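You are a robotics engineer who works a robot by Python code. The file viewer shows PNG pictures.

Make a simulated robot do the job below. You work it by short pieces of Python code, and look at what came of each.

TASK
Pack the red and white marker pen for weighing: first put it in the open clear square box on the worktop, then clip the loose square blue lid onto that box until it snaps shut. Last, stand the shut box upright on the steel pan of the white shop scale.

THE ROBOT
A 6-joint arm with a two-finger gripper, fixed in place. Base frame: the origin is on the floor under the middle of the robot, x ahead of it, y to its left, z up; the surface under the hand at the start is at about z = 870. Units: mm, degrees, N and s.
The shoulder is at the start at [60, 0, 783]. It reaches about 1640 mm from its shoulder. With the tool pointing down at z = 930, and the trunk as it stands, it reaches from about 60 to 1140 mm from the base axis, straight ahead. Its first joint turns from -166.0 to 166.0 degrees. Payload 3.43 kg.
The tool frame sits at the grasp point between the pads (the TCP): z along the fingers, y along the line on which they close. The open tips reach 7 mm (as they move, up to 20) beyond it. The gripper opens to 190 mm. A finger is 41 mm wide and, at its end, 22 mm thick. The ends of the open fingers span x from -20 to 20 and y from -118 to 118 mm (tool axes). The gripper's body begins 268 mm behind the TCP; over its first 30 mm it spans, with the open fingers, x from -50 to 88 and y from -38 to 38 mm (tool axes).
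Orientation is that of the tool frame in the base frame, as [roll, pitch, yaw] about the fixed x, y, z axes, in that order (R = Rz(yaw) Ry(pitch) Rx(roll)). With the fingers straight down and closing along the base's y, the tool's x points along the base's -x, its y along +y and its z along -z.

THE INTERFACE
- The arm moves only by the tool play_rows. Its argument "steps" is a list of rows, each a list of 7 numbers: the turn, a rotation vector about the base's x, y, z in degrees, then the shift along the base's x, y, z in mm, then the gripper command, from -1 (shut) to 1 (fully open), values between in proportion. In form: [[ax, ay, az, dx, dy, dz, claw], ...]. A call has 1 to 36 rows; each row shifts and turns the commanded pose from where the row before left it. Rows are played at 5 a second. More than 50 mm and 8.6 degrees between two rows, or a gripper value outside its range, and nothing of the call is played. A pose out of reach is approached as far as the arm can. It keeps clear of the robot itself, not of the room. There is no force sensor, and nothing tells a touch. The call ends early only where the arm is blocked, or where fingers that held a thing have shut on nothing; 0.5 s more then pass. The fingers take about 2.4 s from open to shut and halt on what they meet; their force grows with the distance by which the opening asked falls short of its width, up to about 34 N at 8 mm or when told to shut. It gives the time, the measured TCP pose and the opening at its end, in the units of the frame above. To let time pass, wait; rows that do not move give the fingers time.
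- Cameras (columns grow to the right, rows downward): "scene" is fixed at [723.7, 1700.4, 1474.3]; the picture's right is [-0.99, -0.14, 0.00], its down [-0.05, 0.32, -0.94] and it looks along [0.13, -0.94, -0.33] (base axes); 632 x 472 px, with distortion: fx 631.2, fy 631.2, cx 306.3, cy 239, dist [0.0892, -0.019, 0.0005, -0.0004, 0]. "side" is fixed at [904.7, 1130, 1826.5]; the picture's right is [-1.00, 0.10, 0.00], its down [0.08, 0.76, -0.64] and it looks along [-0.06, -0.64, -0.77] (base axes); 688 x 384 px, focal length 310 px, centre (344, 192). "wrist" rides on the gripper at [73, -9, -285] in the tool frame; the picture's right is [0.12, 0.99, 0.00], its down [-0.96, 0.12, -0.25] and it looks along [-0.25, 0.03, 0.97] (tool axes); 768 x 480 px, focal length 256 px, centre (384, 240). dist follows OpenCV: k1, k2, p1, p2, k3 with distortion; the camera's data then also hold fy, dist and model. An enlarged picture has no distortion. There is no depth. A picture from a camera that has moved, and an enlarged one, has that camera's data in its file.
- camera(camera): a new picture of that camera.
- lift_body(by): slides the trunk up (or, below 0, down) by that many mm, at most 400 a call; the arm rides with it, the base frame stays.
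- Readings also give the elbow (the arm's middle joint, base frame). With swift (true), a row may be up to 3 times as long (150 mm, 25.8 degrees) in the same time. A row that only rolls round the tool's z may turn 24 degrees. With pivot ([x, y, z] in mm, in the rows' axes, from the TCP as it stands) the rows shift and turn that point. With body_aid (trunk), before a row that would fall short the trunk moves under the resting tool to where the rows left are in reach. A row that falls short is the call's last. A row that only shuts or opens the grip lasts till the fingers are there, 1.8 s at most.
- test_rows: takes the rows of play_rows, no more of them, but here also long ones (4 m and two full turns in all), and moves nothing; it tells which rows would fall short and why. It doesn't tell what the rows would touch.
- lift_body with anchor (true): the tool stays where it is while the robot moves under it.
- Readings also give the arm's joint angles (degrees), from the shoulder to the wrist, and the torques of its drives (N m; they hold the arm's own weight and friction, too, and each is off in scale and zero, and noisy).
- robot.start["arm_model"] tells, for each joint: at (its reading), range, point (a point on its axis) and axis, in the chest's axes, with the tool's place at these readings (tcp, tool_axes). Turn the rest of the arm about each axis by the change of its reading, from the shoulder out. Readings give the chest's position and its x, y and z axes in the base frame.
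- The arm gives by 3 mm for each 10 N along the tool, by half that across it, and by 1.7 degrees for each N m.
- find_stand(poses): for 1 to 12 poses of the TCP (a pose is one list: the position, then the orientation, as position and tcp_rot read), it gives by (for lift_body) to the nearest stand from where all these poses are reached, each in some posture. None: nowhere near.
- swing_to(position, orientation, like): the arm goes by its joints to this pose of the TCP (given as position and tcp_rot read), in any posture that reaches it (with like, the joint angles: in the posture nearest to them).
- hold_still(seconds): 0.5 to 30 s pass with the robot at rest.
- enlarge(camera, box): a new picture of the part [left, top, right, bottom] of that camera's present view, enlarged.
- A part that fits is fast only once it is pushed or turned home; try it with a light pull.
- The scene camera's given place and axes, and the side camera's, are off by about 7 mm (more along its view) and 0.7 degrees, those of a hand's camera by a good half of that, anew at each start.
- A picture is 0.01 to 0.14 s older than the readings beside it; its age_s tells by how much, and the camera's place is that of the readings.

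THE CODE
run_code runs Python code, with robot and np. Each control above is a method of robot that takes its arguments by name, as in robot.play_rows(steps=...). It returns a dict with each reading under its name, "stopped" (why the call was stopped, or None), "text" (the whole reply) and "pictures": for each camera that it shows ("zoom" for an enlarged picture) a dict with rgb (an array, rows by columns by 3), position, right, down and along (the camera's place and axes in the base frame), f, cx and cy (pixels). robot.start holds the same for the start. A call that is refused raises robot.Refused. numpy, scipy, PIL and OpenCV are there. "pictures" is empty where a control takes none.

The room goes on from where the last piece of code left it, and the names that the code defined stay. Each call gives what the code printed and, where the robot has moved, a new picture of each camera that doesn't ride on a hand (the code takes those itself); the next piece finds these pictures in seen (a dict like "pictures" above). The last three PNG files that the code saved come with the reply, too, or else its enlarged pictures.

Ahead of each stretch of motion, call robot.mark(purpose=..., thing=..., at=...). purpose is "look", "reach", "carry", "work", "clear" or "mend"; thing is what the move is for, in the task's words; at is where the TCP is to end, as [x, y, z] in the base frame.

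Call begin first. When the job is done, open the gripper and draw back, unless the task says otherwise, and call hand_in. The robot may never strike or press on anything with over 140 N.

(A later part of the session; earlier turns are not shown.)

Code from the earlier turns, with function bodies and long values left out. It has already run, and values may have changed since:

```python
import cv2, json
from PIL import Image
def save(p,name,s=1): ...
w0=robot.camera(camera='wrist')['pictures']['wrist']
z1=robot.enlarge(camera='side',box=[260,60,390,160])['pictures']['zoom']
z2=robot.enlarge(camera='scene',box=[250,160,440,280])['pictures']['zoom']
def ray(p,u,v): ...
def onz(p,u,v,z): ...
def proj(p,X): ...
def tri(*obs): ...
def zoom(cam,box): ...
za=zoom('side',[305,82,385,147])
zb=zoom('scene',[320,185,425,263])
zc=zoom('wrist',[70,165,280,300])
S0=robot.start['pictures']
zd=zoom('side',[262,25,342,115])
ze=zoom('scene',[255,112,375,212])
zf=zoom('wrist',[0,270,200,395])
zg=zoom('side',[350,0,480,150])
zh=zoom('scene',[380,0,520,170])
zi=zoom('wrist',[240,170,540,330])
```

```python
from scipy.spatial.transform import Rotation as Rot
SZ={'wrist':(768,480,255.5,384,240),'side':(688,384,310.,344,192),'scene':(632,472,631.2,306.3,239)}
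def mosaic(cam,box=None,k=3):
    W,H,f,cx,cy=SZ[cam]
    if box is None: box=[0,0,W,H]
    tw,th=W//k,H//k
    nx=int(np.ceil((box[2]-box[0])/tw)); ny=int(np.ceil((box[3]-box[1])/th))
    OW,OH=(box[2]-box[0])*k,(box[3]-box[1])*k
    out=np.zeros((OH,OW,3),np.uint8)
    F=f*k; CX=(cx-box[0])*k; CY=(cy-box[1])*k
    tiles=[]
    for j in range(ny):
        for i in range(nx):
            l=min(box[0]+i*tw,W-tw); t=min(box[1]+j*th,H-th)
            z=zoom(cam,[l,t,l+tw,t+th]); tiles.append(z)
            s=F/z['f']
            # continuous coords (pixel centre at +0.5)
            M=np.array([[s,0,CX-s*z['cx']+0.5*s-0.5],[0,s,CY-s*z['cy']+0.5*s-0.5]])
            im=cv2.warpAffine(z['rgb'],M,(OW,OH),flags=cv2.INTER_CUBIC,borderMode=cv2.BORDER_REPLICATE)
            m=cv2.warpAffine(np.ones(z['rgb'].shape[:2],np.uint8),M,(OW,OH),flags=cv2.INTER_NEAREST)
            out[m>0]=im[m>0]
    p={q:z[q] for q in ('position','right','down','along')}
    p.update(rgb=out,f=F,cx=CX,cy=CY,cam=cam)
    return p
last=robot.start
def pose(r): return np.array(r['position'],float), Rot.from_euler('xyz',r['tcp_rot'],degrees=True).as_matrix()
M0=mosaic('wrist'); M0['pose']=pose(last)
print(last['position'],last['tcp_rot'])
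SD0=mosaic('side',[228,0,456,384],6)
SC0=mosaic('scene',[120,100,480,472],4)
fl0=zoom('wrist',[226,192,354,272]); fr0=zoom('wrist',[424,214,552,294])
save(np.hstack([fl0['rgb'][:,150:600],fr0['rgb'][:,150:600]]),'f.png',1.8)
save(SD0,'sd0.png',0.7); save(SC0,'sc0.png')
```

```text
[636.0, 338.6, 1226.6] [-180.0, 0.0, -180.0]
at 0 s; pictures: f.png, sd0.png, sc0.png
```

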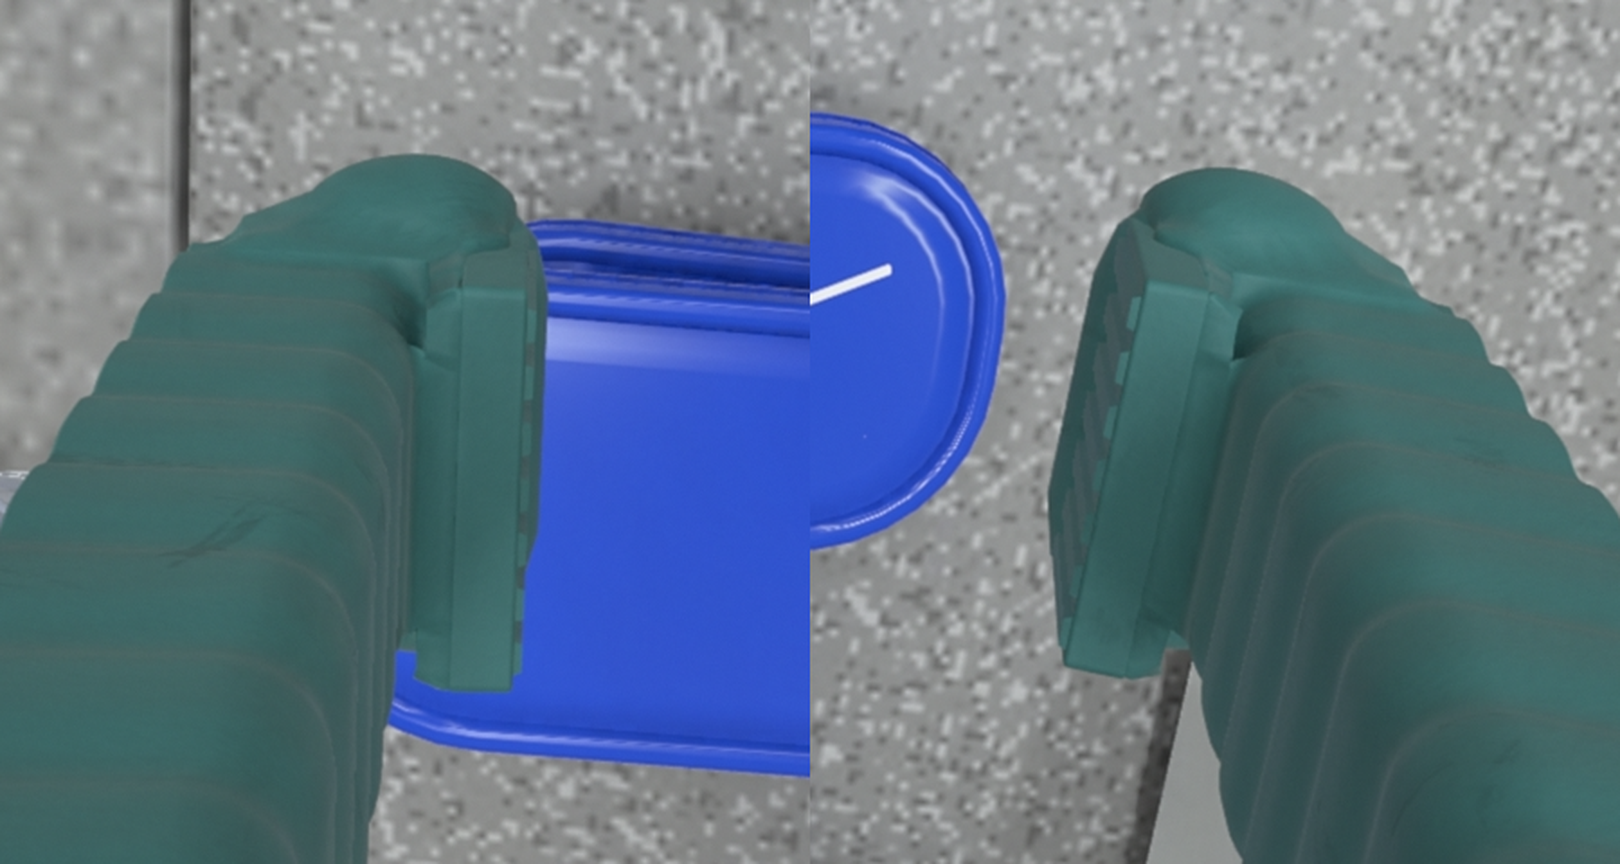

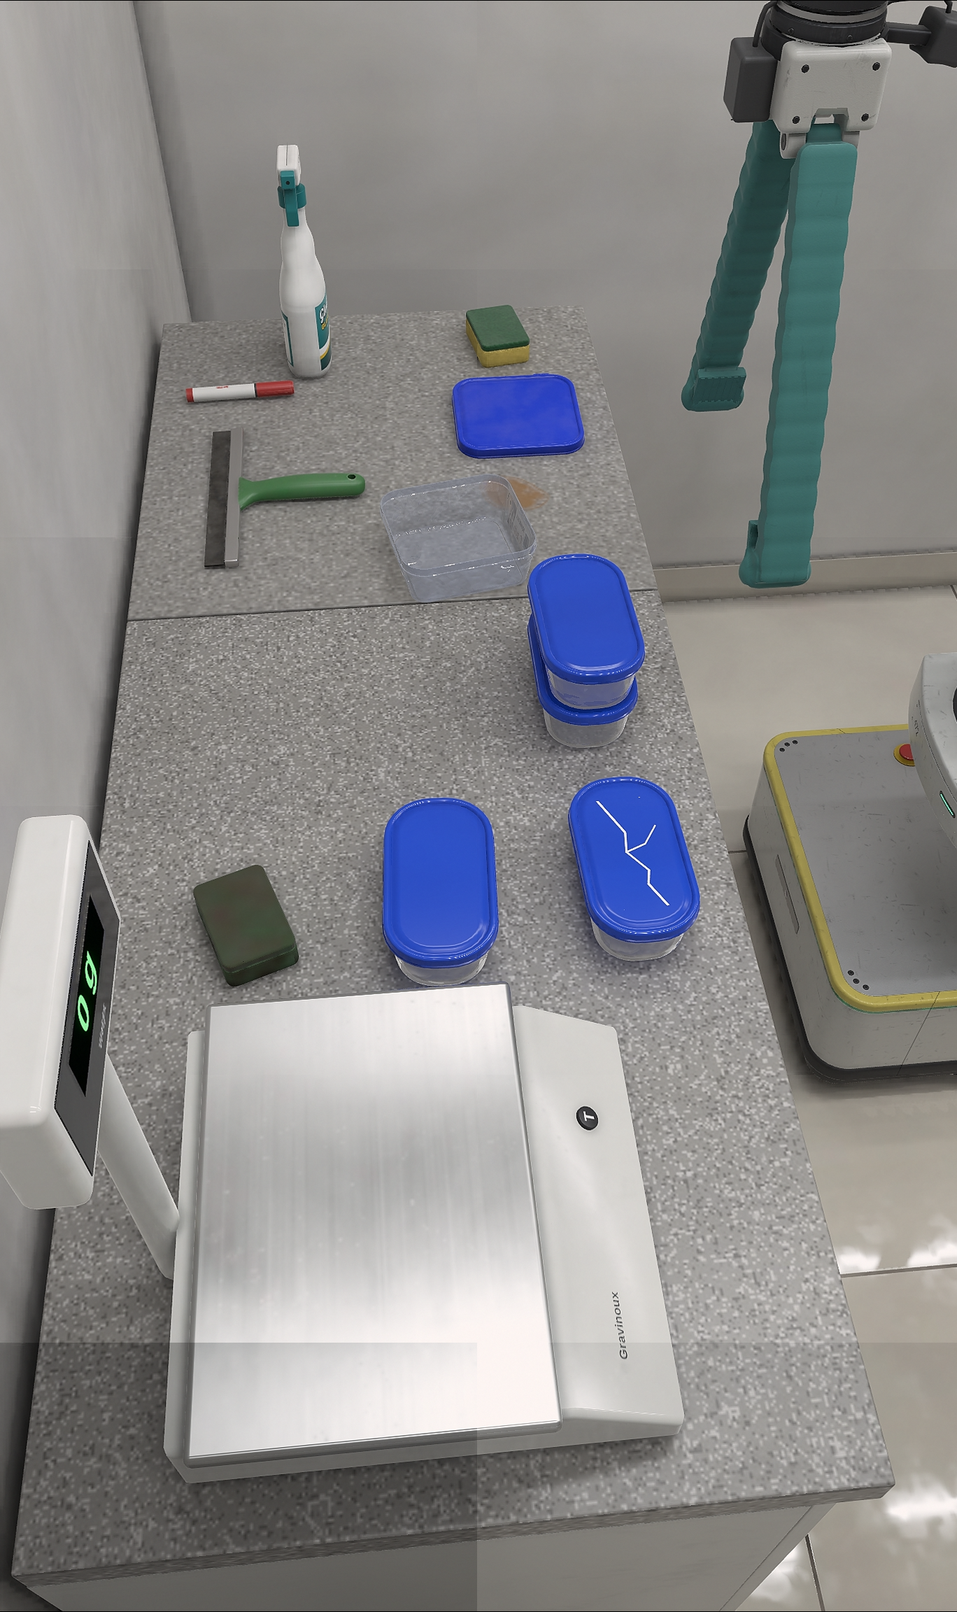

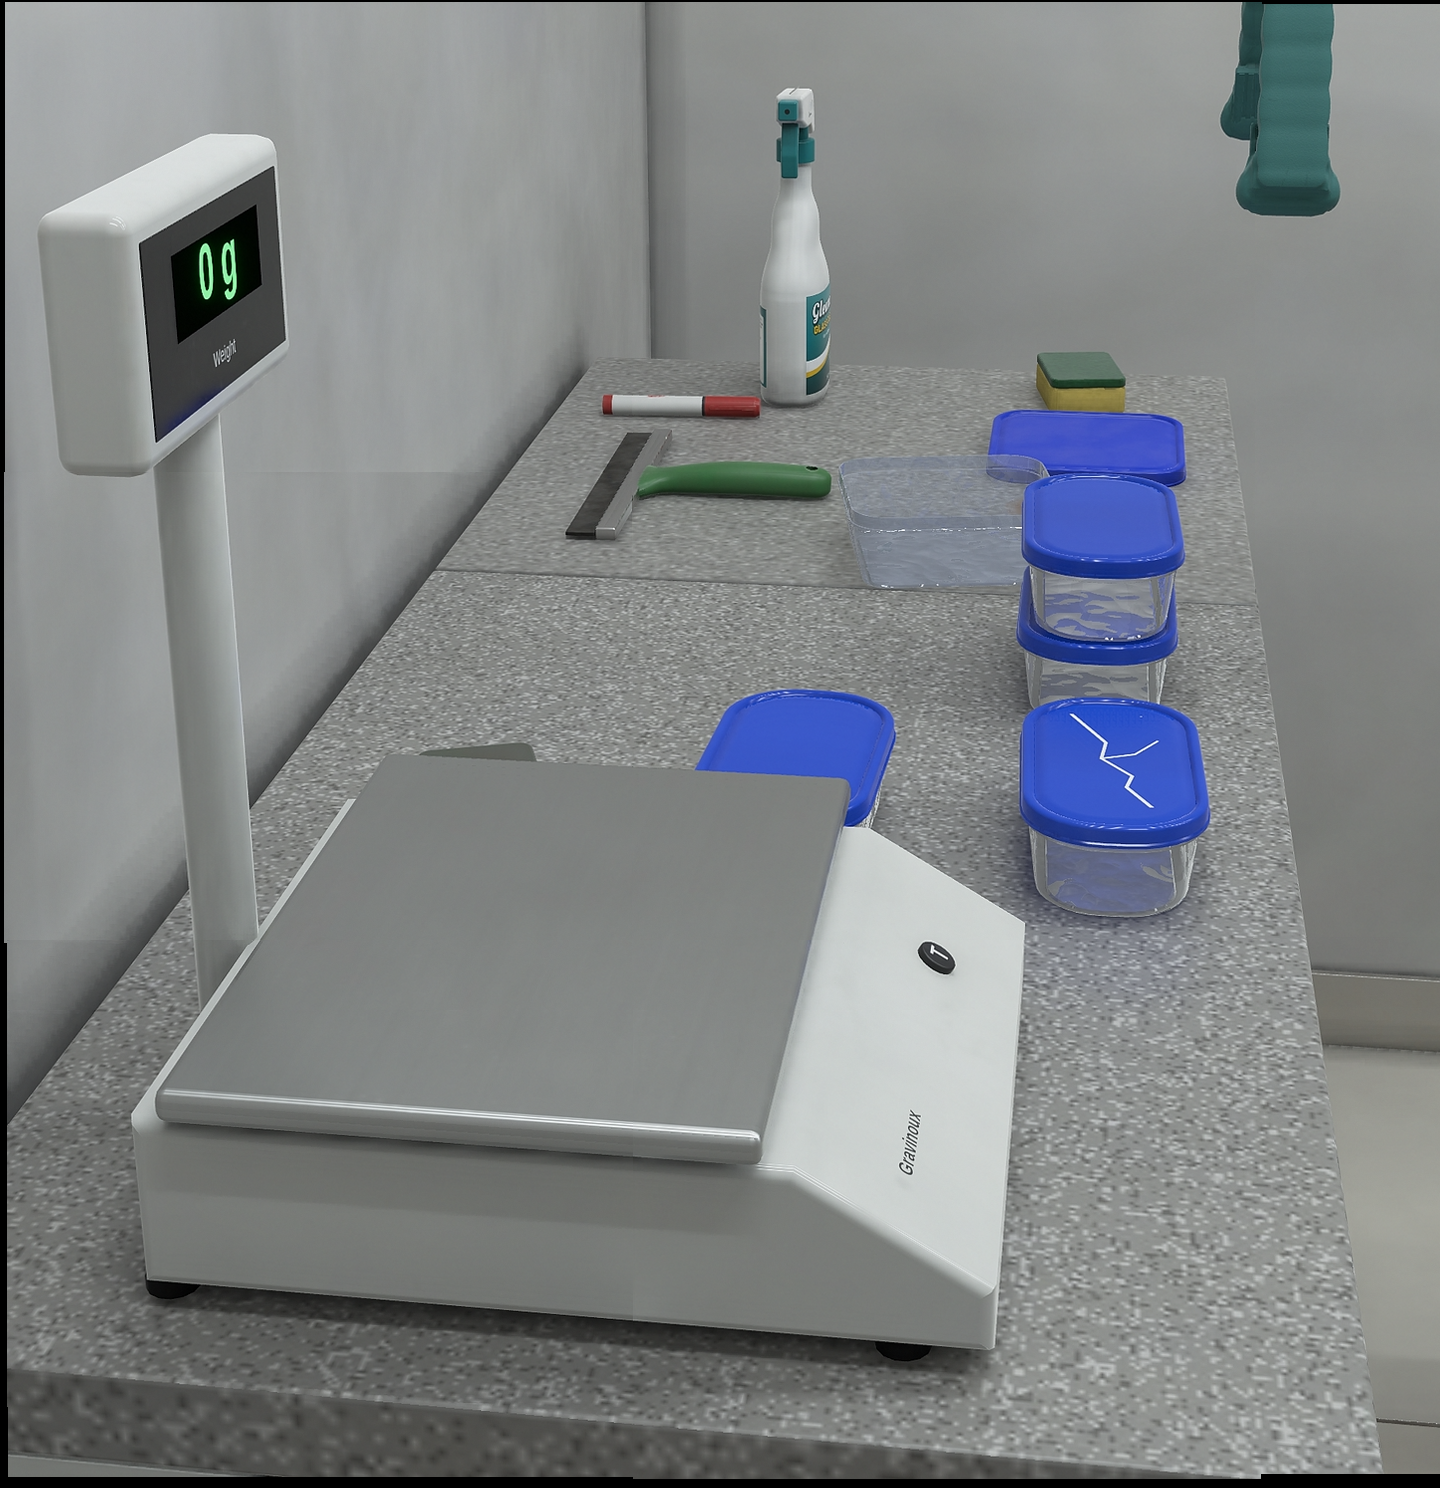

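```python
from scipy.interpolate import CubicSpline, PchipInterpolator
from scipy.spatial.transform import Slerp
R0=np.diag([-1.,1,-1])
def ori(yaw=0,lean=0,side=0):
    # lean>0: fingertips point outward (+x before yaw); side>0: wrist toward +y
    return Rot.from_euler('z',yaw,degrees=True).as_matrix()@Rot.from_euler('x',-side,degrees=True).as_matrix()@Rot.from_euler('y',-lean,degrees=True).as_matrix()@R0
def eul(R): return [float(a) for a in Rot.from_matrix(R).as_euler('xyz',degrees=True)]
cmd={'P':np.array(robot.start['position'],float),'R':R0.copy(),'g':1.0}
def claw(w): return float(np.clip(2*w/190-1,-1,1))
def plan(pts,R=None,g=None,v=44,n=None,rspan=(0,1),gspan=(0,1),blend=60,ramp=3):
    P=[cmd['P']]+[np.array(p,float) for p in pts]
    path=[P[0]]
    for i in range(1,len(P)-1):
        a,b,c=P[i-1],P[i],P[i+1]
        la,lc=np.linalg.norm(b-a),np.linalg.norm(c-b)
        ra=min(blend,la*(0.8 if i==1 else .5)); rc=min(blend,lc*(0.8 if i==len(P)-2 else .5))
        A=b+(a-b)/la*ra; C=b+(c-b)/lc*rc
        for t in np.linspace(0,1,20): path.append((1-t)**2*A+2*t*(1-t)*b+t*t*C)
    path.append(P[-1]); path=np.array(path)
    s=np.r_[0,np.cumsum(np.linalg.norm(np.diff(path,axis=0),axis=1)+1e-9)]; L=s[-1]
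    R=cmd['R'] if R is None else R; g=cmd['g'] if g is None else g
    rv=Rot.from_matrix(R@cmd['R'].T).as_rotvec(degrees=True)
    N=n or 1
    while True:
        k=np.arange(N); w=np.minimum(np.minimum(k+0.7,N-k-0.3)/ramp,1.0); u=np.r_[0,np.cumsum(w)]/w.sum()
        ur=np.clip((u-rspan[0])/(rspan[1]-rspan[0]),0,1)
        if rspan!=(0,1): ur=ur*ur*(3-2*ur)*0.5+ur*0.5
        if np.diff(u).max()*L<=v and np.diff(ur).max()*np.linalg.norm(rv)<=8: break
        N+=1
    Q=np.stack([np.interp(u*L,s,path[:,i]) for i in range(3)],1)
    ug=np.clip((np.arange(1,N+1)/N-gspan[0])/(gspan[1]-gspan[0]),0,1)
    rows=[[*map(float,rv*(ur[i+1]-ur[i])),*map(float,Q[i+1]-Q[i]),float(np.clip(cmd['g']+(g-cmd['g'])*ug[i],-1,1))] for i in range(N)]
    return rows
def show(r):
    print('t',r['time_s'],'pos',r['position'],'rot',r['tcp_rot'],'w',r['width'],'stopped',r['stopped'])
    print('  q',r['joint angles'],'tau',r['joint torques'],'trunk',r['trunk travel left (down, up)'])
def play(rows):
    global last
    r=robot.play_rows(steps=rows); last=r
    for q in rows:
        cmd['P']=cmd['P']+np.array(q[3:6]); cmd['R']=Rot.from_rotvec(q[:3],degrees=True).as_matrix()@cmd['R']; cmd['g']=q[6]
    show(r); print('  cmd',cmd['P'],np.round(eul(cmd['R']),1))
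    if r['stopped']: print(r['text'])
    return r
print(ori(0,10)[:,2]*100, ori(0,0,5)[:,2]*100)
for nm,P,R in [('pen v',[1075,-360,895],ori(1)),('pen l',[1075,-360,895],ori(1,6,4)),('pen l up',[1065,-355,960],ori(1,6,4)),('pan v',[948,752,1040],ori(0)),('pan 25',[945,745,1040],ori(0,25)),('pan 30',[945,745,1040],ori(0,30)),('pan 20y',[945,745,1040],ori(10,25))]:
    print(nm,robot.find_stand(poses=[P+eul(R)])['text'])
rows=plan([[965,-205,1070]],ori(1,6,4),claw(56))
print(len(rows),robot.test_rows(steps=rows)['text'])
```

```text
[ 17.4   0.  -98.5] [  0.   -8.7 -99.6]
pen v by: None
pen l by: 0.0
pen l up by: None
pan v by: None
pan 25 by: None
pan 30 by: None
pan 20y by: None
18 every row is in reach
at 0 s; pictures: scene, side
```

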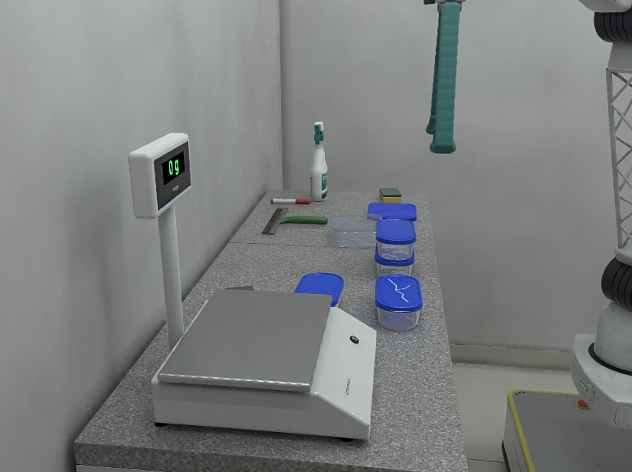

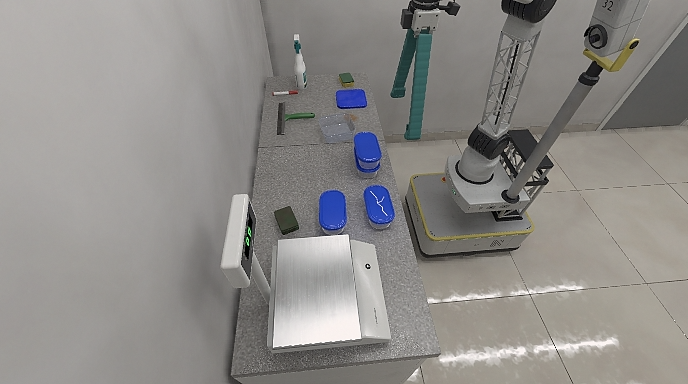

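```python
def wdist(P,R,tz=0):
    W=np.array(P)-415*R[:,2]; return np.linalg.norm(W-np.array([60.8,0.5,782.5+tz]))
def longrows(seq):
    P,R=cmd['P'].copy(),cmd['R'].copy(); rows=[]
    for p,r in seq:
        rows.append([*map(float,Rot.from_matrix(r@R.T).as_rotvec(degrees=True)),*map(float,np.array(p)-P),cmd['g']]); P=np.array(p,float);R=r
    return rows
for nm,P,R in [('pen v',[1075,-360,895],ori(1)),('pen l up',[1065,-355,960],ori(1,6,4)),('pen l up10',[1065,-355,960],ori(1,10,4)),('pan 25',[945,745,1040],ori(0,25)),('pan 30',[945,745,1040],ori(0,30)),('pan 30 y10',[935,720,1040],ori(10,30)),('pan 25 y40',[945,730,1040],ori(40,25)),('pan 20 y40',[940,715,1040],ori(40,20)),('pan 30 y0',[925,700,1040],ori(0,30)),('pan 30 y0 up',[900,670,1090],ori(0,30))]:
    print(nm,round(wdist(P,R)),robot.find_stand(poses=[P+eul(R)])['text'],'|',robot.test_rows(steps=longrows([(P,R)]))['text'])
```

```text
pen v 1199 by: None | every row is in reach
pen l up 1173 by: None | every row is in reach
pen l up10 1148 by: 0.0 | every row is in reach
pan 25 1208 by: None | every row is in reach
pan 30 1180 by: None | every row is in reach
pan 30 y10 1139 by: 0.0 | every row is in reach
pan 25 y40 1159 by: 0.0 | every row is in reach
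pan 20 y40 1184 by: None | every row is in reach
pan 30 y0 1141 by: 0.0 | every row is in reach
pan 30 y0 up 1137 by: 0.0 | every row is in reach
at 0 s; pictures: scene, side
```

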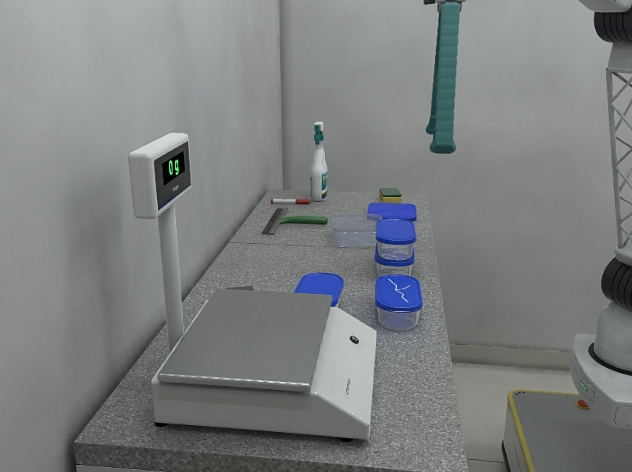

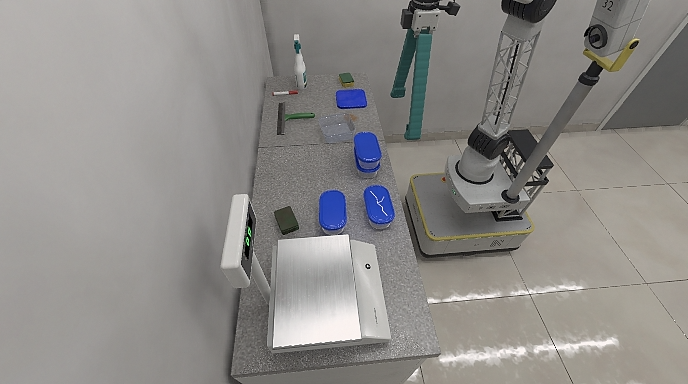

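```python
robot.mark(purpose='reach',thing='red and white marker pen',at=[1075,-365,895])
r=play(plan([[975,-215,1050]],ori(1,8,4),claw(56)))
def wm(k=3,box=None):
    m=mosaic('wrist',box,k); m['pose']=pose(last); m['w']=last['width']; return m
M1=wm(); save(M1,'m1.png',0.75)
print(robot.camera(camera='wrist')['text'])
```

```text
t 4.2 pos [974.9, -215.6, 1049.5] rot [-176.2, 8.0, -178.6] w 56.3 stopped None
  q [12.5, 27.3, 0.0, 60.1, -1.8, 84.0, -13.6] tau [-3.69, -65.98, -2.65, -21.95, -0.06, -1.06, 0.32] trunk [-158.0, 82.0]
  cmd [ 975. -215. 1050.] [-176.     8.  -178.4]
taken
at 4 s; pictures: scene, side, m1.png
```

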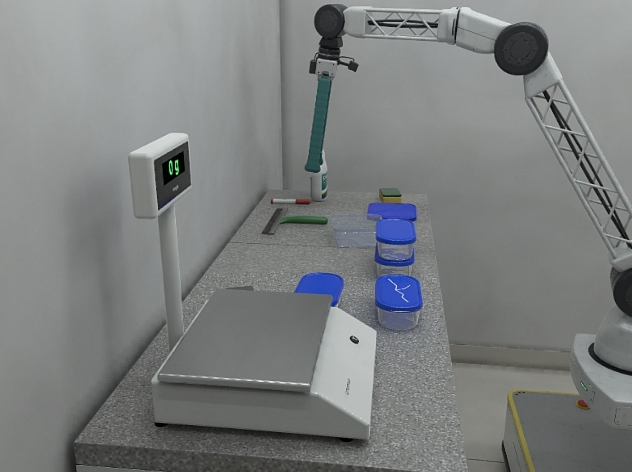

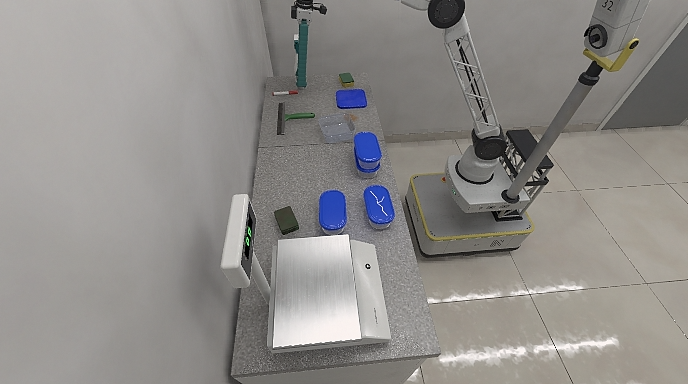

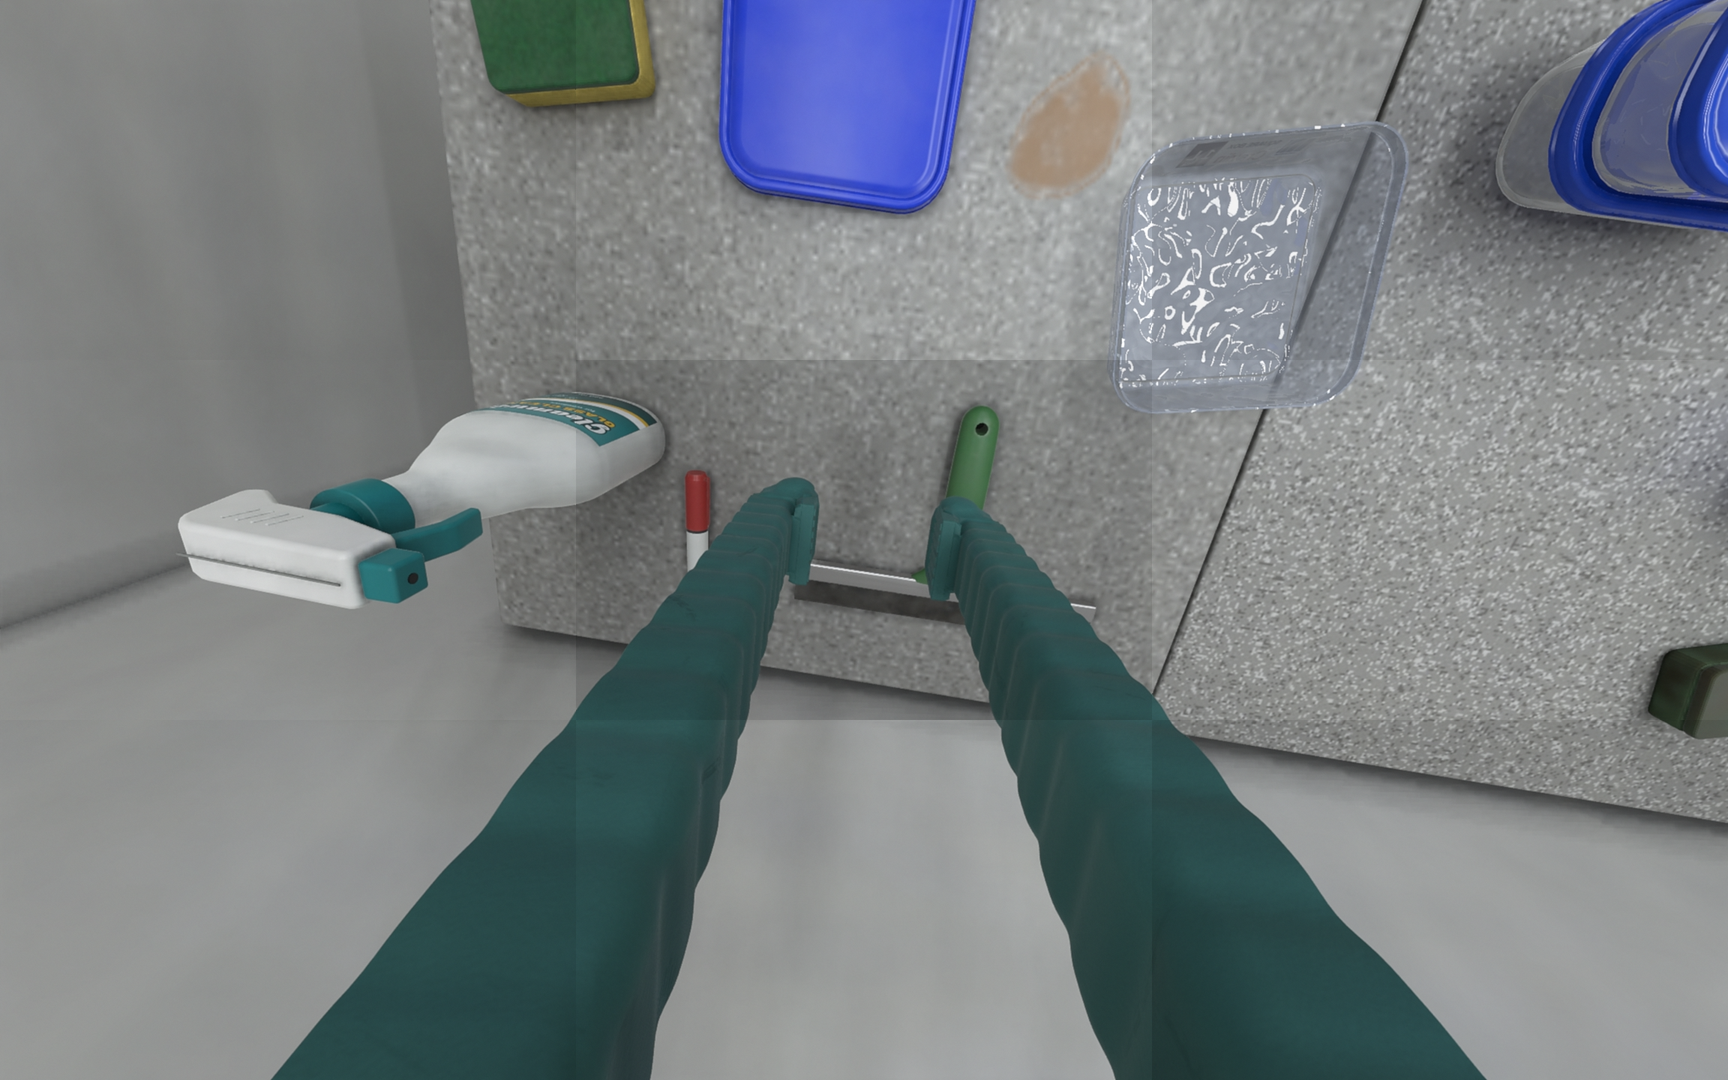

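```python
from scipy.optimize import least_squares
def ortho(p,z,x0=560,x1=1220,y0=-600,y1=620,res=1.0):
    xs=np.arange(x0,x1,res); ys=np.arange(y0,y1,res)
    Y,X=np.meshgrid(ys,xs)
    uv=proj(p,np.stack([X.ravel(),Y.ravel(),np.full(X.size,z)],1)).reshape(X.shape+(2,)).astype(np.float32)-0.5
    return cv2.remap(p['rgb'],uv[...,0],uv[...,1],cv2.INTER_CUBIC)
def hp(im):
    g=cv2.cvtColor(im,cv2.COLOR_RGB2GRAY).astype(np.float32)
    return cv2.GaussianBlur(g,(0,0),1.2)-cv2.GaussianBlur(g,(0,0),5)
def graymask(im):
    f=im.astype(int); return ((f.max(2)-f.min(2))<22)&(f.max(2)>45)
def match(pa,pb,z,S=30,h=20,step=30,thr=0.55):
    A,B=ortho(pa,z),ortho(pb,z); a,b=hp(A),hp(B); ma,mb=graymask(A),graymask(B)
    out=[]
    for i in range(h+S,a.shape[0]-h-S,step):
        for j in range(h+S,a.shape[1]-h-S,step):
            if not(630<560+i<1160 and -530<j-600<540): continue
            if ma[i-h:i+h,j-h:j+h].mean()<0.995: continue
            t=a[i-h:i+h,j-h:j+h]
            if t.std()<1: continue
            c=cv2.matchTemplate(b[i-h-S:i+h+S,j-h-S:j+h+S],t,cv2.TM_CCOEFF_NORMED)
            k=np.unravel_index(c.argmax(),c.shape)
            if c[k]<thr or min(k)==0 or max(k)==2*S: continue
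            c2=c.copy(); c2[max(k[0]-4,0):k[0]+5,max(k[1]-4,0):k[1]+5]=0
            if c2.max()>0.75*c[k]: continue
            di=0.5*(c[k[0]-1,k[1]]-c[k[0]+1,k[1]])/(c[k[0]-1,k[1]]-2*c[k]+c[k[0]+1,k[1]])
            dj=0.5*(c[k[0],k[1]-1]-c[k[0],k[1]+1])/(c[k[0],k[1]-1]-2*c[k]+c[k[0],k[1]+1])
            ii,jj=i+k[0]-S,j+k[1]-S
            if mb[ii-h:ii+h,jj-h:jj+h].mean()<0.995: continue
            out.append([*proj(pa,[560+i,j-600,z])[0],*proj(pb,[560+ii+di,jj+dj-600,z])[0]])
    return np.array(out).reshape(-1,4)
V={'M0':M0,'M1':M1,'SD':SD0,'SC':SC0}
CAL={'wrist':np.zeros(6),'side':np.zeros(6),'scene':np.zeros(6),'z':872.}
def corr(p,cam=None,c=None,ps=None,e=None):
    cam=cam or p.get('cam'); c=CAL[cam] if c is None else c
    q=dict(p); dR=Rot.from_rotvec(c[3:],degrees=True).as_matrix(); dt=c[:3]
    if cam=='wrist':
        P,R=ps or p['pose']; dR=R@dR@R.T; dt=R@dt
    q['position']=p['position']+dt
    for k in ('right','down','along'): q[k]=dR@p[k]
    if e is not None:
        q['position']=q['position']+e[:3]; E=Rot.from_rotvec(e[3:],degrees=True).as_matrix()
        for k in ('right','down','along'): q[k]=E@q[k]
    return q
MT={}
for a,b in [('M0','M1'),('M0','SD'),('M1','SD'),('SD','SC'),('M0','SC'),('M1','SC')]:
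    MT[a,b]=match(V[a],V[b],878); print(a,b,len(MT[a,b]))
def onzv(p,uv,z):
    d=p['along'][None]+np.outer((uv[:,0]-p['cx'])/p['f'],p['right'])+np.outer((uv[:,1]-p['cy'])/p['f'],p['down'])
    return p['position']+d*((z-p['position'][2])/d[:,2])[:,None]
def bundle():
    global EV
    wk=[k for k in V if V[k]['cam']=='wrist']
    def res(x):
        C={'wrist':x[:6],'side':x[6:12],'scene':x[12:18]}; z=x[18]
        E={k:x[19+6*i:25+6*i] for i,k in enumerate(wk)}
        Q={k:corr(v,c=C[v['cam']],e=E.get(k)) for k,v in V.items()}
        o=[]
        for (a,b),m in MT.items():
            if len(m)==0: continue
            X=onzv(Q[a],m[:,:2],z); o.append((proj(Q[b],X)-m[:,2:]).ravel()/0.7)
        o+= [x[:3]/2.5,x[3:6]/0.25,x[6:9]/6,x[9:12]/0.5,x[12:15]/6,x[15:18]/0.5,[(z-870)/6]]
        for k in wk: o+=[E[k][:3]/0.4,E[k][3:]/0.06]
        return np.concatenate(o)
    x0=np.r_[CAL['wrist'],CAL['side'],CAL['scene'],CAL['z'],np.zeros(6*len(wk))]
    s=least_squares(res,x0,loss='soft_l1',f_scale=2.0); x=s.x
    sd=np.sqrt(np.diag(np.linalg.inv(s.jac.T@s.jac)))
    CAL.update(wrist=x[:6],side=x[6:12],scene=x[12:18],z=x[18]); EV={k:x[19+6*i:25+6*i] for i,k in enumerate(wk)}
    with np.printoptions(precision=2):
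        print('rms',np.sqrt(np.mean(s.fun**2)),'med',np.median(abs(s.fun))); print(CAL); print('sd',sd[:19]); print(EV)
bundle()
```

```text
M0 M1 195
M0 SD 234
M1 SD 237
SD SC 230
M0 SC 173
M1 SC 193
rms 0.47464546784470985 med 0.06662637302984617
{'wrist': array([-1.39, -0.87,  3.59,  0.05,  0.48,  0.3 ]), 'side': array([-3.1 , -1.58,  2.25,  0.34,  0.22,  0.14]), 'scene': array([ 3.52,  1.98,  3.19,  0.18, -0.25, -0.21]), 'z': np.float64(876.4790822958422)}
sd [2.13 2.17 2.48 0.04 0.05 0.07 2.21 2.31 2.34 0.01 0.02 0.06 2.49 2.57
 2.45 0.01 0.01 0.06 2.73]
{'M0': array([-0.15,  0.03, -0.35,  0.03, -0.03, -0.01]), 'M1': array([ 0.15, -0.03,  0.29, -0.03,  0.05, -0.02])}
at 4 s; pictures: none, as the robot has not moved
```

```python
def czoom(cam,X,k=6):
    W,H,f,cx,cy=SZ[cam]
    if cam=='wrist':
        p=robot.camera(camera='wrist')['pictures']['wrist']
    else: p=S0[cam]
    u,v=proj(p,X)[0]; w,h=W/k,H/k
    l=int(np.clip(u-w/2,0,W-w-1)); t=int(np.clip(v-h/2,0,H-h-1))
    z=zoom(cam,[l,t,l+w,t+h]); z['cam']=cam; z['pose']=pose(last); return z
P1,R1=pose(last)
fa=czoom('side',P1); fb=czoom('scene',P1); fc=czoom('wrist',P1)
def crop(p,box,s):
    q=dict(p); im=Image.fromarray(p['rgb']).crop(box); q['rgb']=np.array(im.resize((im.width*s,im.height*s),Image.BICUBIC))
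    q['f']=p['f']*s; q['cx']=(p['cx']-box[0])*s; q['cy']=(p['cy']-box[1])*s; return q
def bright(im,g=0.6): return (255*(im/255.)**g).astype(np.uint8)
fa2=crop(fa,(244,112,444,272),6); fb2=crop(fb,(216,166,416,326),6); fc2=crop(fc,(134,70,634,410),3)
save(bright(fa2['rgb']),'a.png');save(bright(fb2['rgb']),'b.png');save(bright(fc2['rgb']),'c.png')
```

```text
at 4 s; pictures: a.png, b.png, c.png
```

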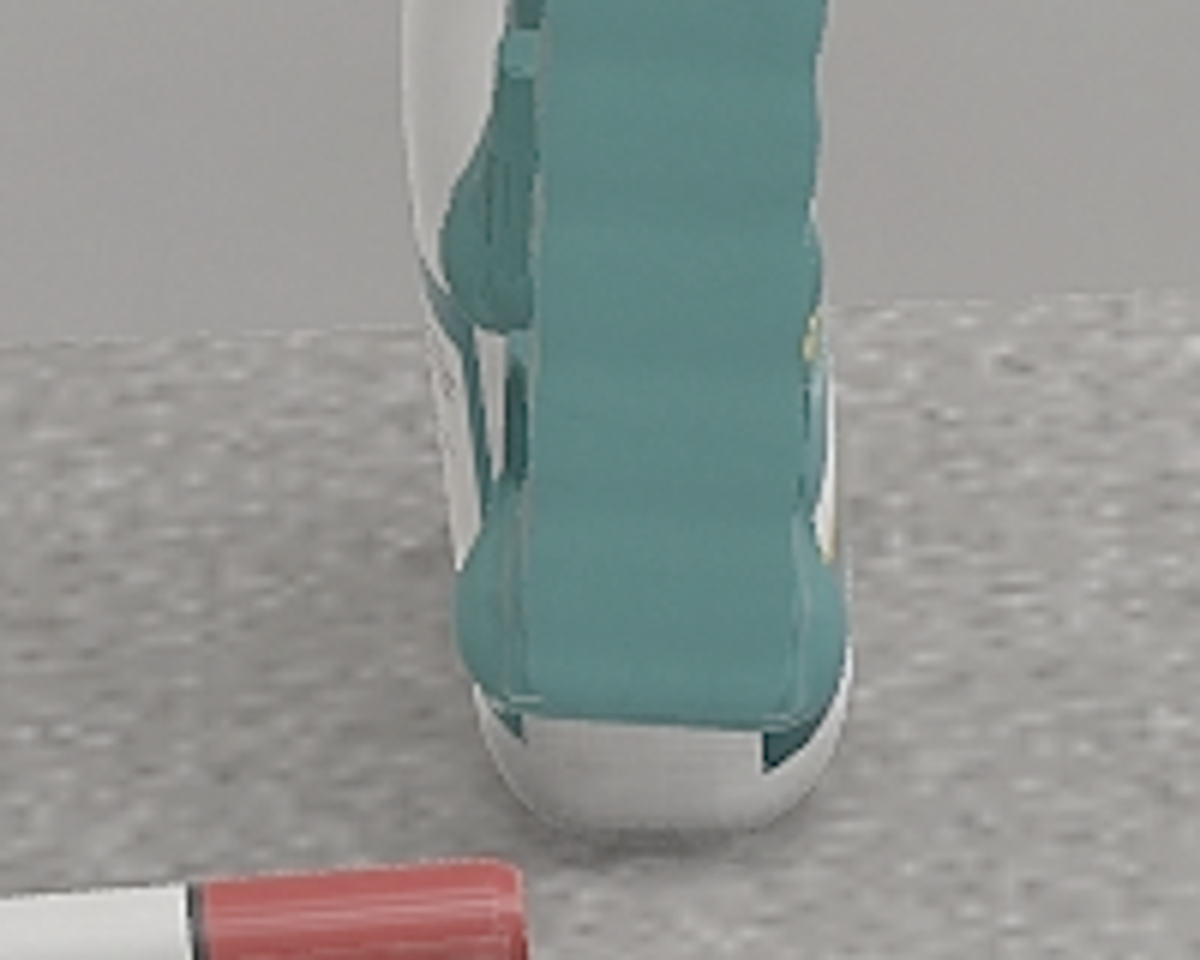

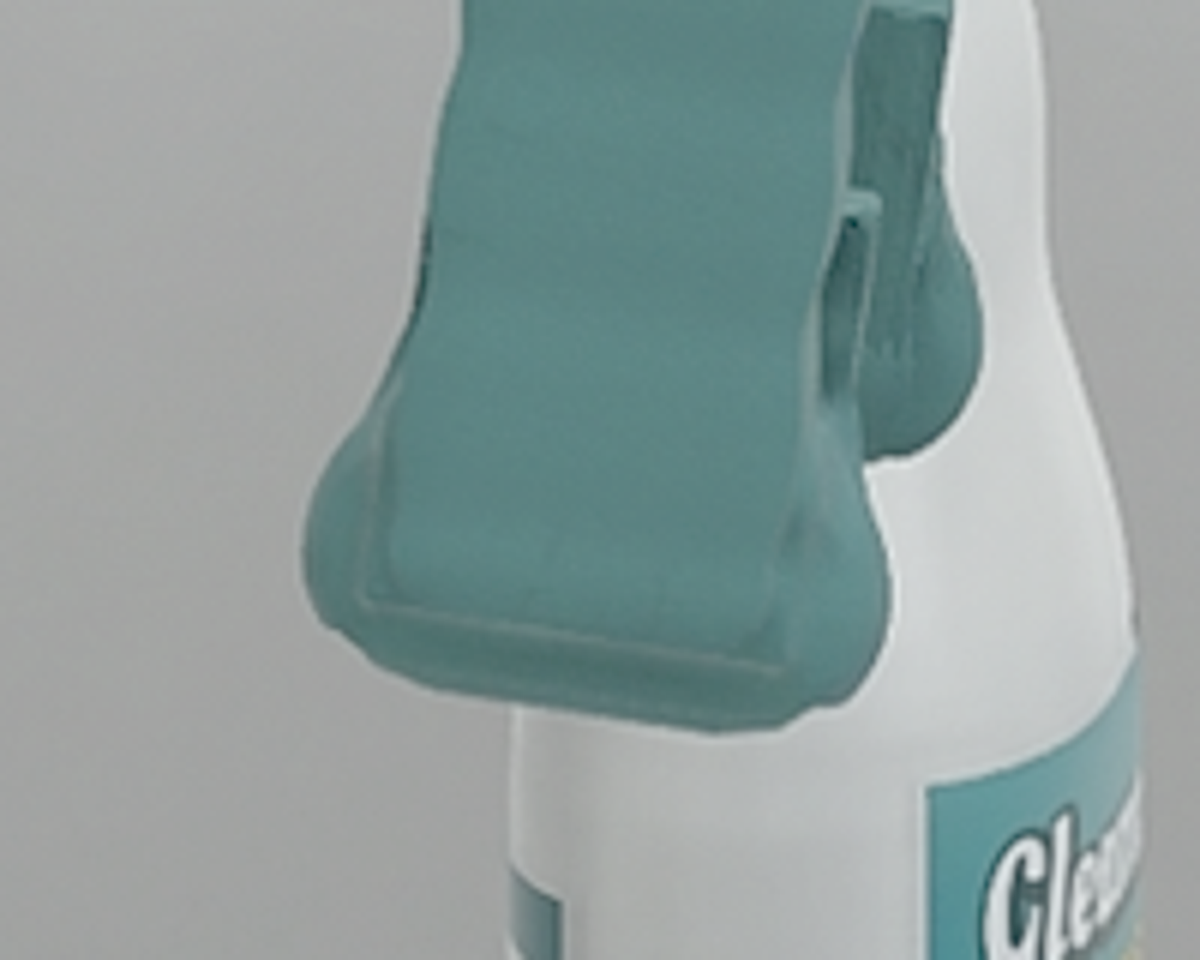

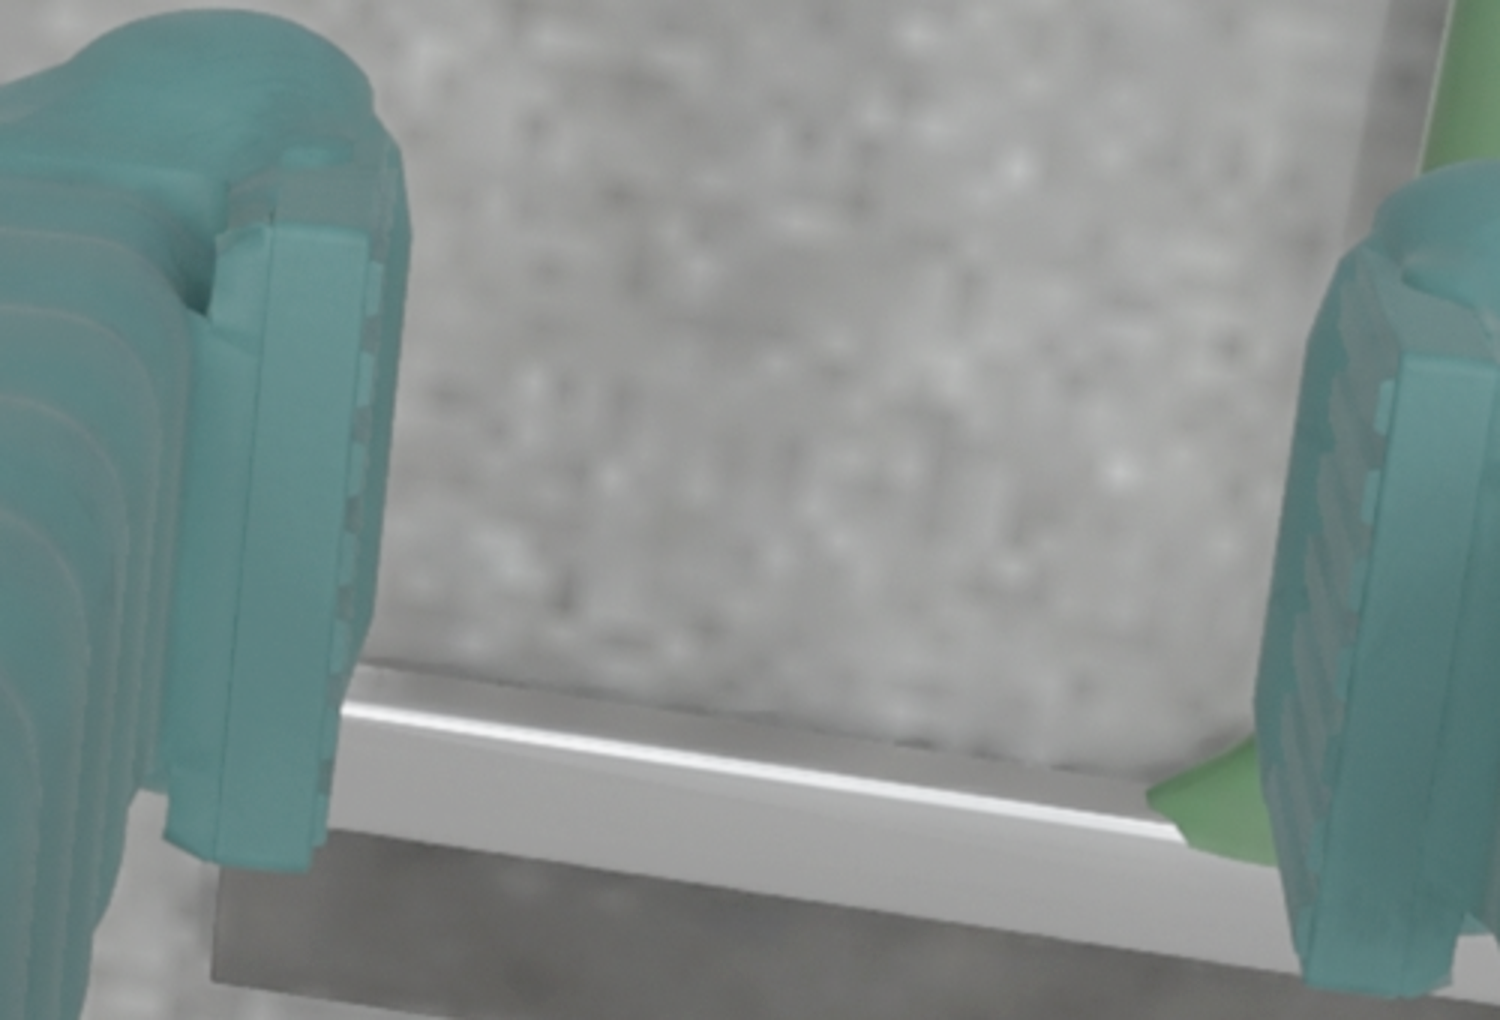

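```python
def T(X,ps=None):
    P,R=ps or (P1,R1); return R.T@(X-P)
def onplane(p,u,v,P,n):
    o,d=ray(p,u,v); return o+d*((P-o)@n)/(d@n)
A,B,C=corr(fa2),corr(fb2),corr(fc2)
for obs in [((C,1403,355),(B,880,195)),((C,368,238),(B,948,18)),((C,308,872),(A,500,75))]:
    X,e=tri(*obs); print(T(X),e)
for zt in (-16,-18,-20):
    pts=np.array([T(onplane(C,u,v,P1+R1[:,2]*zt,R1[:,2])) for u,v in [(368,238),(308,872),(1403,355),(1308,988)]]); print(zt,pts.round(1).tolist(),pts.mean(0))
print('scene near finger',[T(onplane(B,u,v,P1+R1[:,1]*38,R1[:,1])) for u,v in [(303,550),(890,600),(575,712),(430,688),(720,735)]])
print('side near finger',[T(onplane(A,u,v,P1+R1[:,1]*38,R1[:,1])) for u,v in [(455,605),(848,635)]])
print('outer edge',T(tri((A,518,700),(B,365,602))[0]),T(tri((A,795,720),(B,785,670))[0]))
```

```text
[ 23.9  31.4 -33.3] [0.0, 0.0]
[ 23.9 -26.1 -33. ] [0.1, 0.1]
[-13.1 -26.  -32.7] [0.1, 0.1]
-16 [[20.5, -27.3, -16.0], [-19.0, -27.2, -16.0], [20.6, 34.3, -16.0], [-19.3, 34.4, -16.0]] [  0.7   3.6 -16. ]
-18 [[20.8, -27.1, -18.0], [-18.3, -27.0, -18.0], [21.0, 34.0, -18.0], [-18.6, 34.1, -18.0]] [  1.2   3.5 -18. ]
-20 [[21.2, -27.0, -20.0], [-17.6, -26.9, -20.0], [21.4, 33.6, -20.0], [-17.9, 33.7, -20.0]] [  1.8   3.4 -20. ]
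scene near finger [array([-20.1,  38. ,   3.4]), array([29.9, 38. , -0.3]), array([ 4.7, 38. , 13.8]), array([-7.8, 38. , 13.7]), array([17.2, 38. , 13.8])]
side near finger [array([-19.1,  38. ,   1.8]), array([30.8, 38. ,  2.5])]
outer edge [-12.1  59.7   0.1] [23.2 59.5  0.5]
at 4 s; pictures: none, as the robot has not moved
```

```python
for z,c in [(za,'side'),(zb,'scene'),(zc,'wrist'),(zd,'side'),(ze,'scene'),(zf,'wrist'),(zg,'side'),(zh,'scene'),(zi,'wrist'),(fl0,'wrist'),(fr0,'wrist'),(z1,'side'),(z2,'scene')]:
    z['cam']=c; z['pose']=M0['pose']
P0,R0_=M0['pose']
L,Rr,G,Hh=corr(fl0),corr(fr0),corr(zg),corr(zh)
pl=[(525/1.8+150,291/1.8),(512/1.8+150,690/1.8)]; pr=[(1145/1.8-450+150,282/1.8),(1064/1.8-450+150,666/1.8)]
for zt in (-36,-40,-44):
    pts=np.array([T(onplane(p,u,v,P0+R0_[:,2]*zt,R0_[:,2]),M0['pose']) for p,(u,v) in zip([L,L,Rr,Rr],pl+pr)]); print(zt,pts.round(1).tolist(),pts.mean(0))
for obs in [((L,*pl[1]),(Hh,522,648)),((L,*pl[1]),(G,585,460)),((L,*pl[0]),(G,640,458))]:
    X,e=tri(*obs); print(T(X,M0['pose']),e)
print('near',[T(onplane(Hh,u,v,P0+R0_[:,1]*107,R0_[:,1]),M0['pose']) for u,v in [(522,815),(669,818),(595,850)]])
print('far',[T(onplane(Hh,u,v,P0-R0_[:,1]*107,R0_[:,1]),M0['pose']) for u,v in [(500,715),(538,743)]])
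print('side near',[T(onplane(G,u,v,P0+R0_[:,1]*107,R0_[:,1]),M0['pose']) for u,v in [(633,698),(720,695),(677,716)]])
print('side far',[T(onplane(G,u,v,P0-R0_[:,1]*107,R0_[:,1]),M0['pose']) for u,v in [(562,486),(637,483),(600,500)]])
```

```text
-36 [[22.2, -86.0, -36.0], [-15.5, -85.9, -36.0], [21.5, 91.9, -36.0], [-16.3, 91.9, -36.0]] [  3.   3. -36.]
-40 [[23.0, -84.8, -40.0], [-14.1, -84.6, -40.0], [22.3, 90.3, -40.0], [-14.8, 90.3, -40.0]] [  4.1   2.8 -40. ]
-44 [[23.8, -83.5, -44.0], [-12.7, -83.4, -44.0], [23.1, 88.6, -44.0], [-13.4, 88.6, -44.0]] [  5.2   2.6 -44. ]
[ 72.  -76.5 144.4] [150.6, 150.6]
[ 117.9  139.7 -110.7] [209.7, 209.7]
[ 141.6  153.2 -129.1] [218.6, 218.6]
near [array([186.5, 107. , 290.2]), array([290.2, 107. , 286.7]), array([241.4, 107. , 315.4])]
far [array([ 206.2, -107. ,  290.9]), array([ 240. , -107. ,  314.9])]
side near [array([ 884.8,  107. , 1086.8]), array([1110.3,  107. , 1116.2]), array([1061.4,  107. , 1222.2])]
side far [array([ 593.5, -107. ,  557.5]), array([ 747.2, -107. ,  565.4]), array([ 693.3, -107. ,  611.4])]
at 4 s; pictures: none, as the robot has not moved
```

```python
def sc(p,s):
    q=dict(p); q['f']=p['f']*s; q['cx']=p['cx']*s; q['cy']=p['cy']*s; return q
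G,Hh=sc(corr(zg),2),sc(corr(zh),2)
for obs in [((L,*pl[1]),(Hh,522,648)),((L,*pl[1]),(G,585,460)),((L,*pl[0]),(G,640,458))]:
    X,e=tri(*obs); print(T(X,M0['pose']),e)
print('near',[T(onplane(Hh,u,v,P0+R0_[:,1]*107,R0_[:,1]),M0['pose']) for u,v in [(522,815),(669,818),(595,850)]])
print('far',[T(onplane(Hh,u,v,P0-R0_[:,1]*102,R0_[:,1]),M0['pose']) for u,v in [(500,715),(538,743)]])
print('side near',[T(onplane(G,u,v,P0+R0_[:,1]*107,R0_[:,1]),M0['pose']) for u,v in [(633,698),(720,695),(677,716)]])
print('side far',[T(onplane(G,u,v,P0-R0_[:,1]*102,R0_[:,1]),M0['pose']) for u,v in [(562,486),(637,483),(600,500)]])
```

```text
[-14.4 -84.8 -39.6] [0.1, 0.1]
[-13.7 -84.3 -40.1] [0.4, 0.4]
[ 22.6 -85.3 -38.6] [0.1, 0.1]
near [array([-21.2, 107. ,  -9.6]), array([ 29.2, 107. ,  -9.6]), array([  4.6, 107. ,   2.2])]
far [array([ -20.7, -102. ,  -10. ]), array([  -4.9, -102. ,    1. ])]
side near [array([-20.1, 107. ,  -7.7]), array([ 31., 107.,  -6.]), array([  8.3, 107. ,   8. ])]
side far [array([ -21. , -102. ,  -10.1]), array([  28.9, -102. ,   -9.5]), array([   5.9, -102. ,    2. ])]
at 4 s; pictures: none, as the robot has not moved
```

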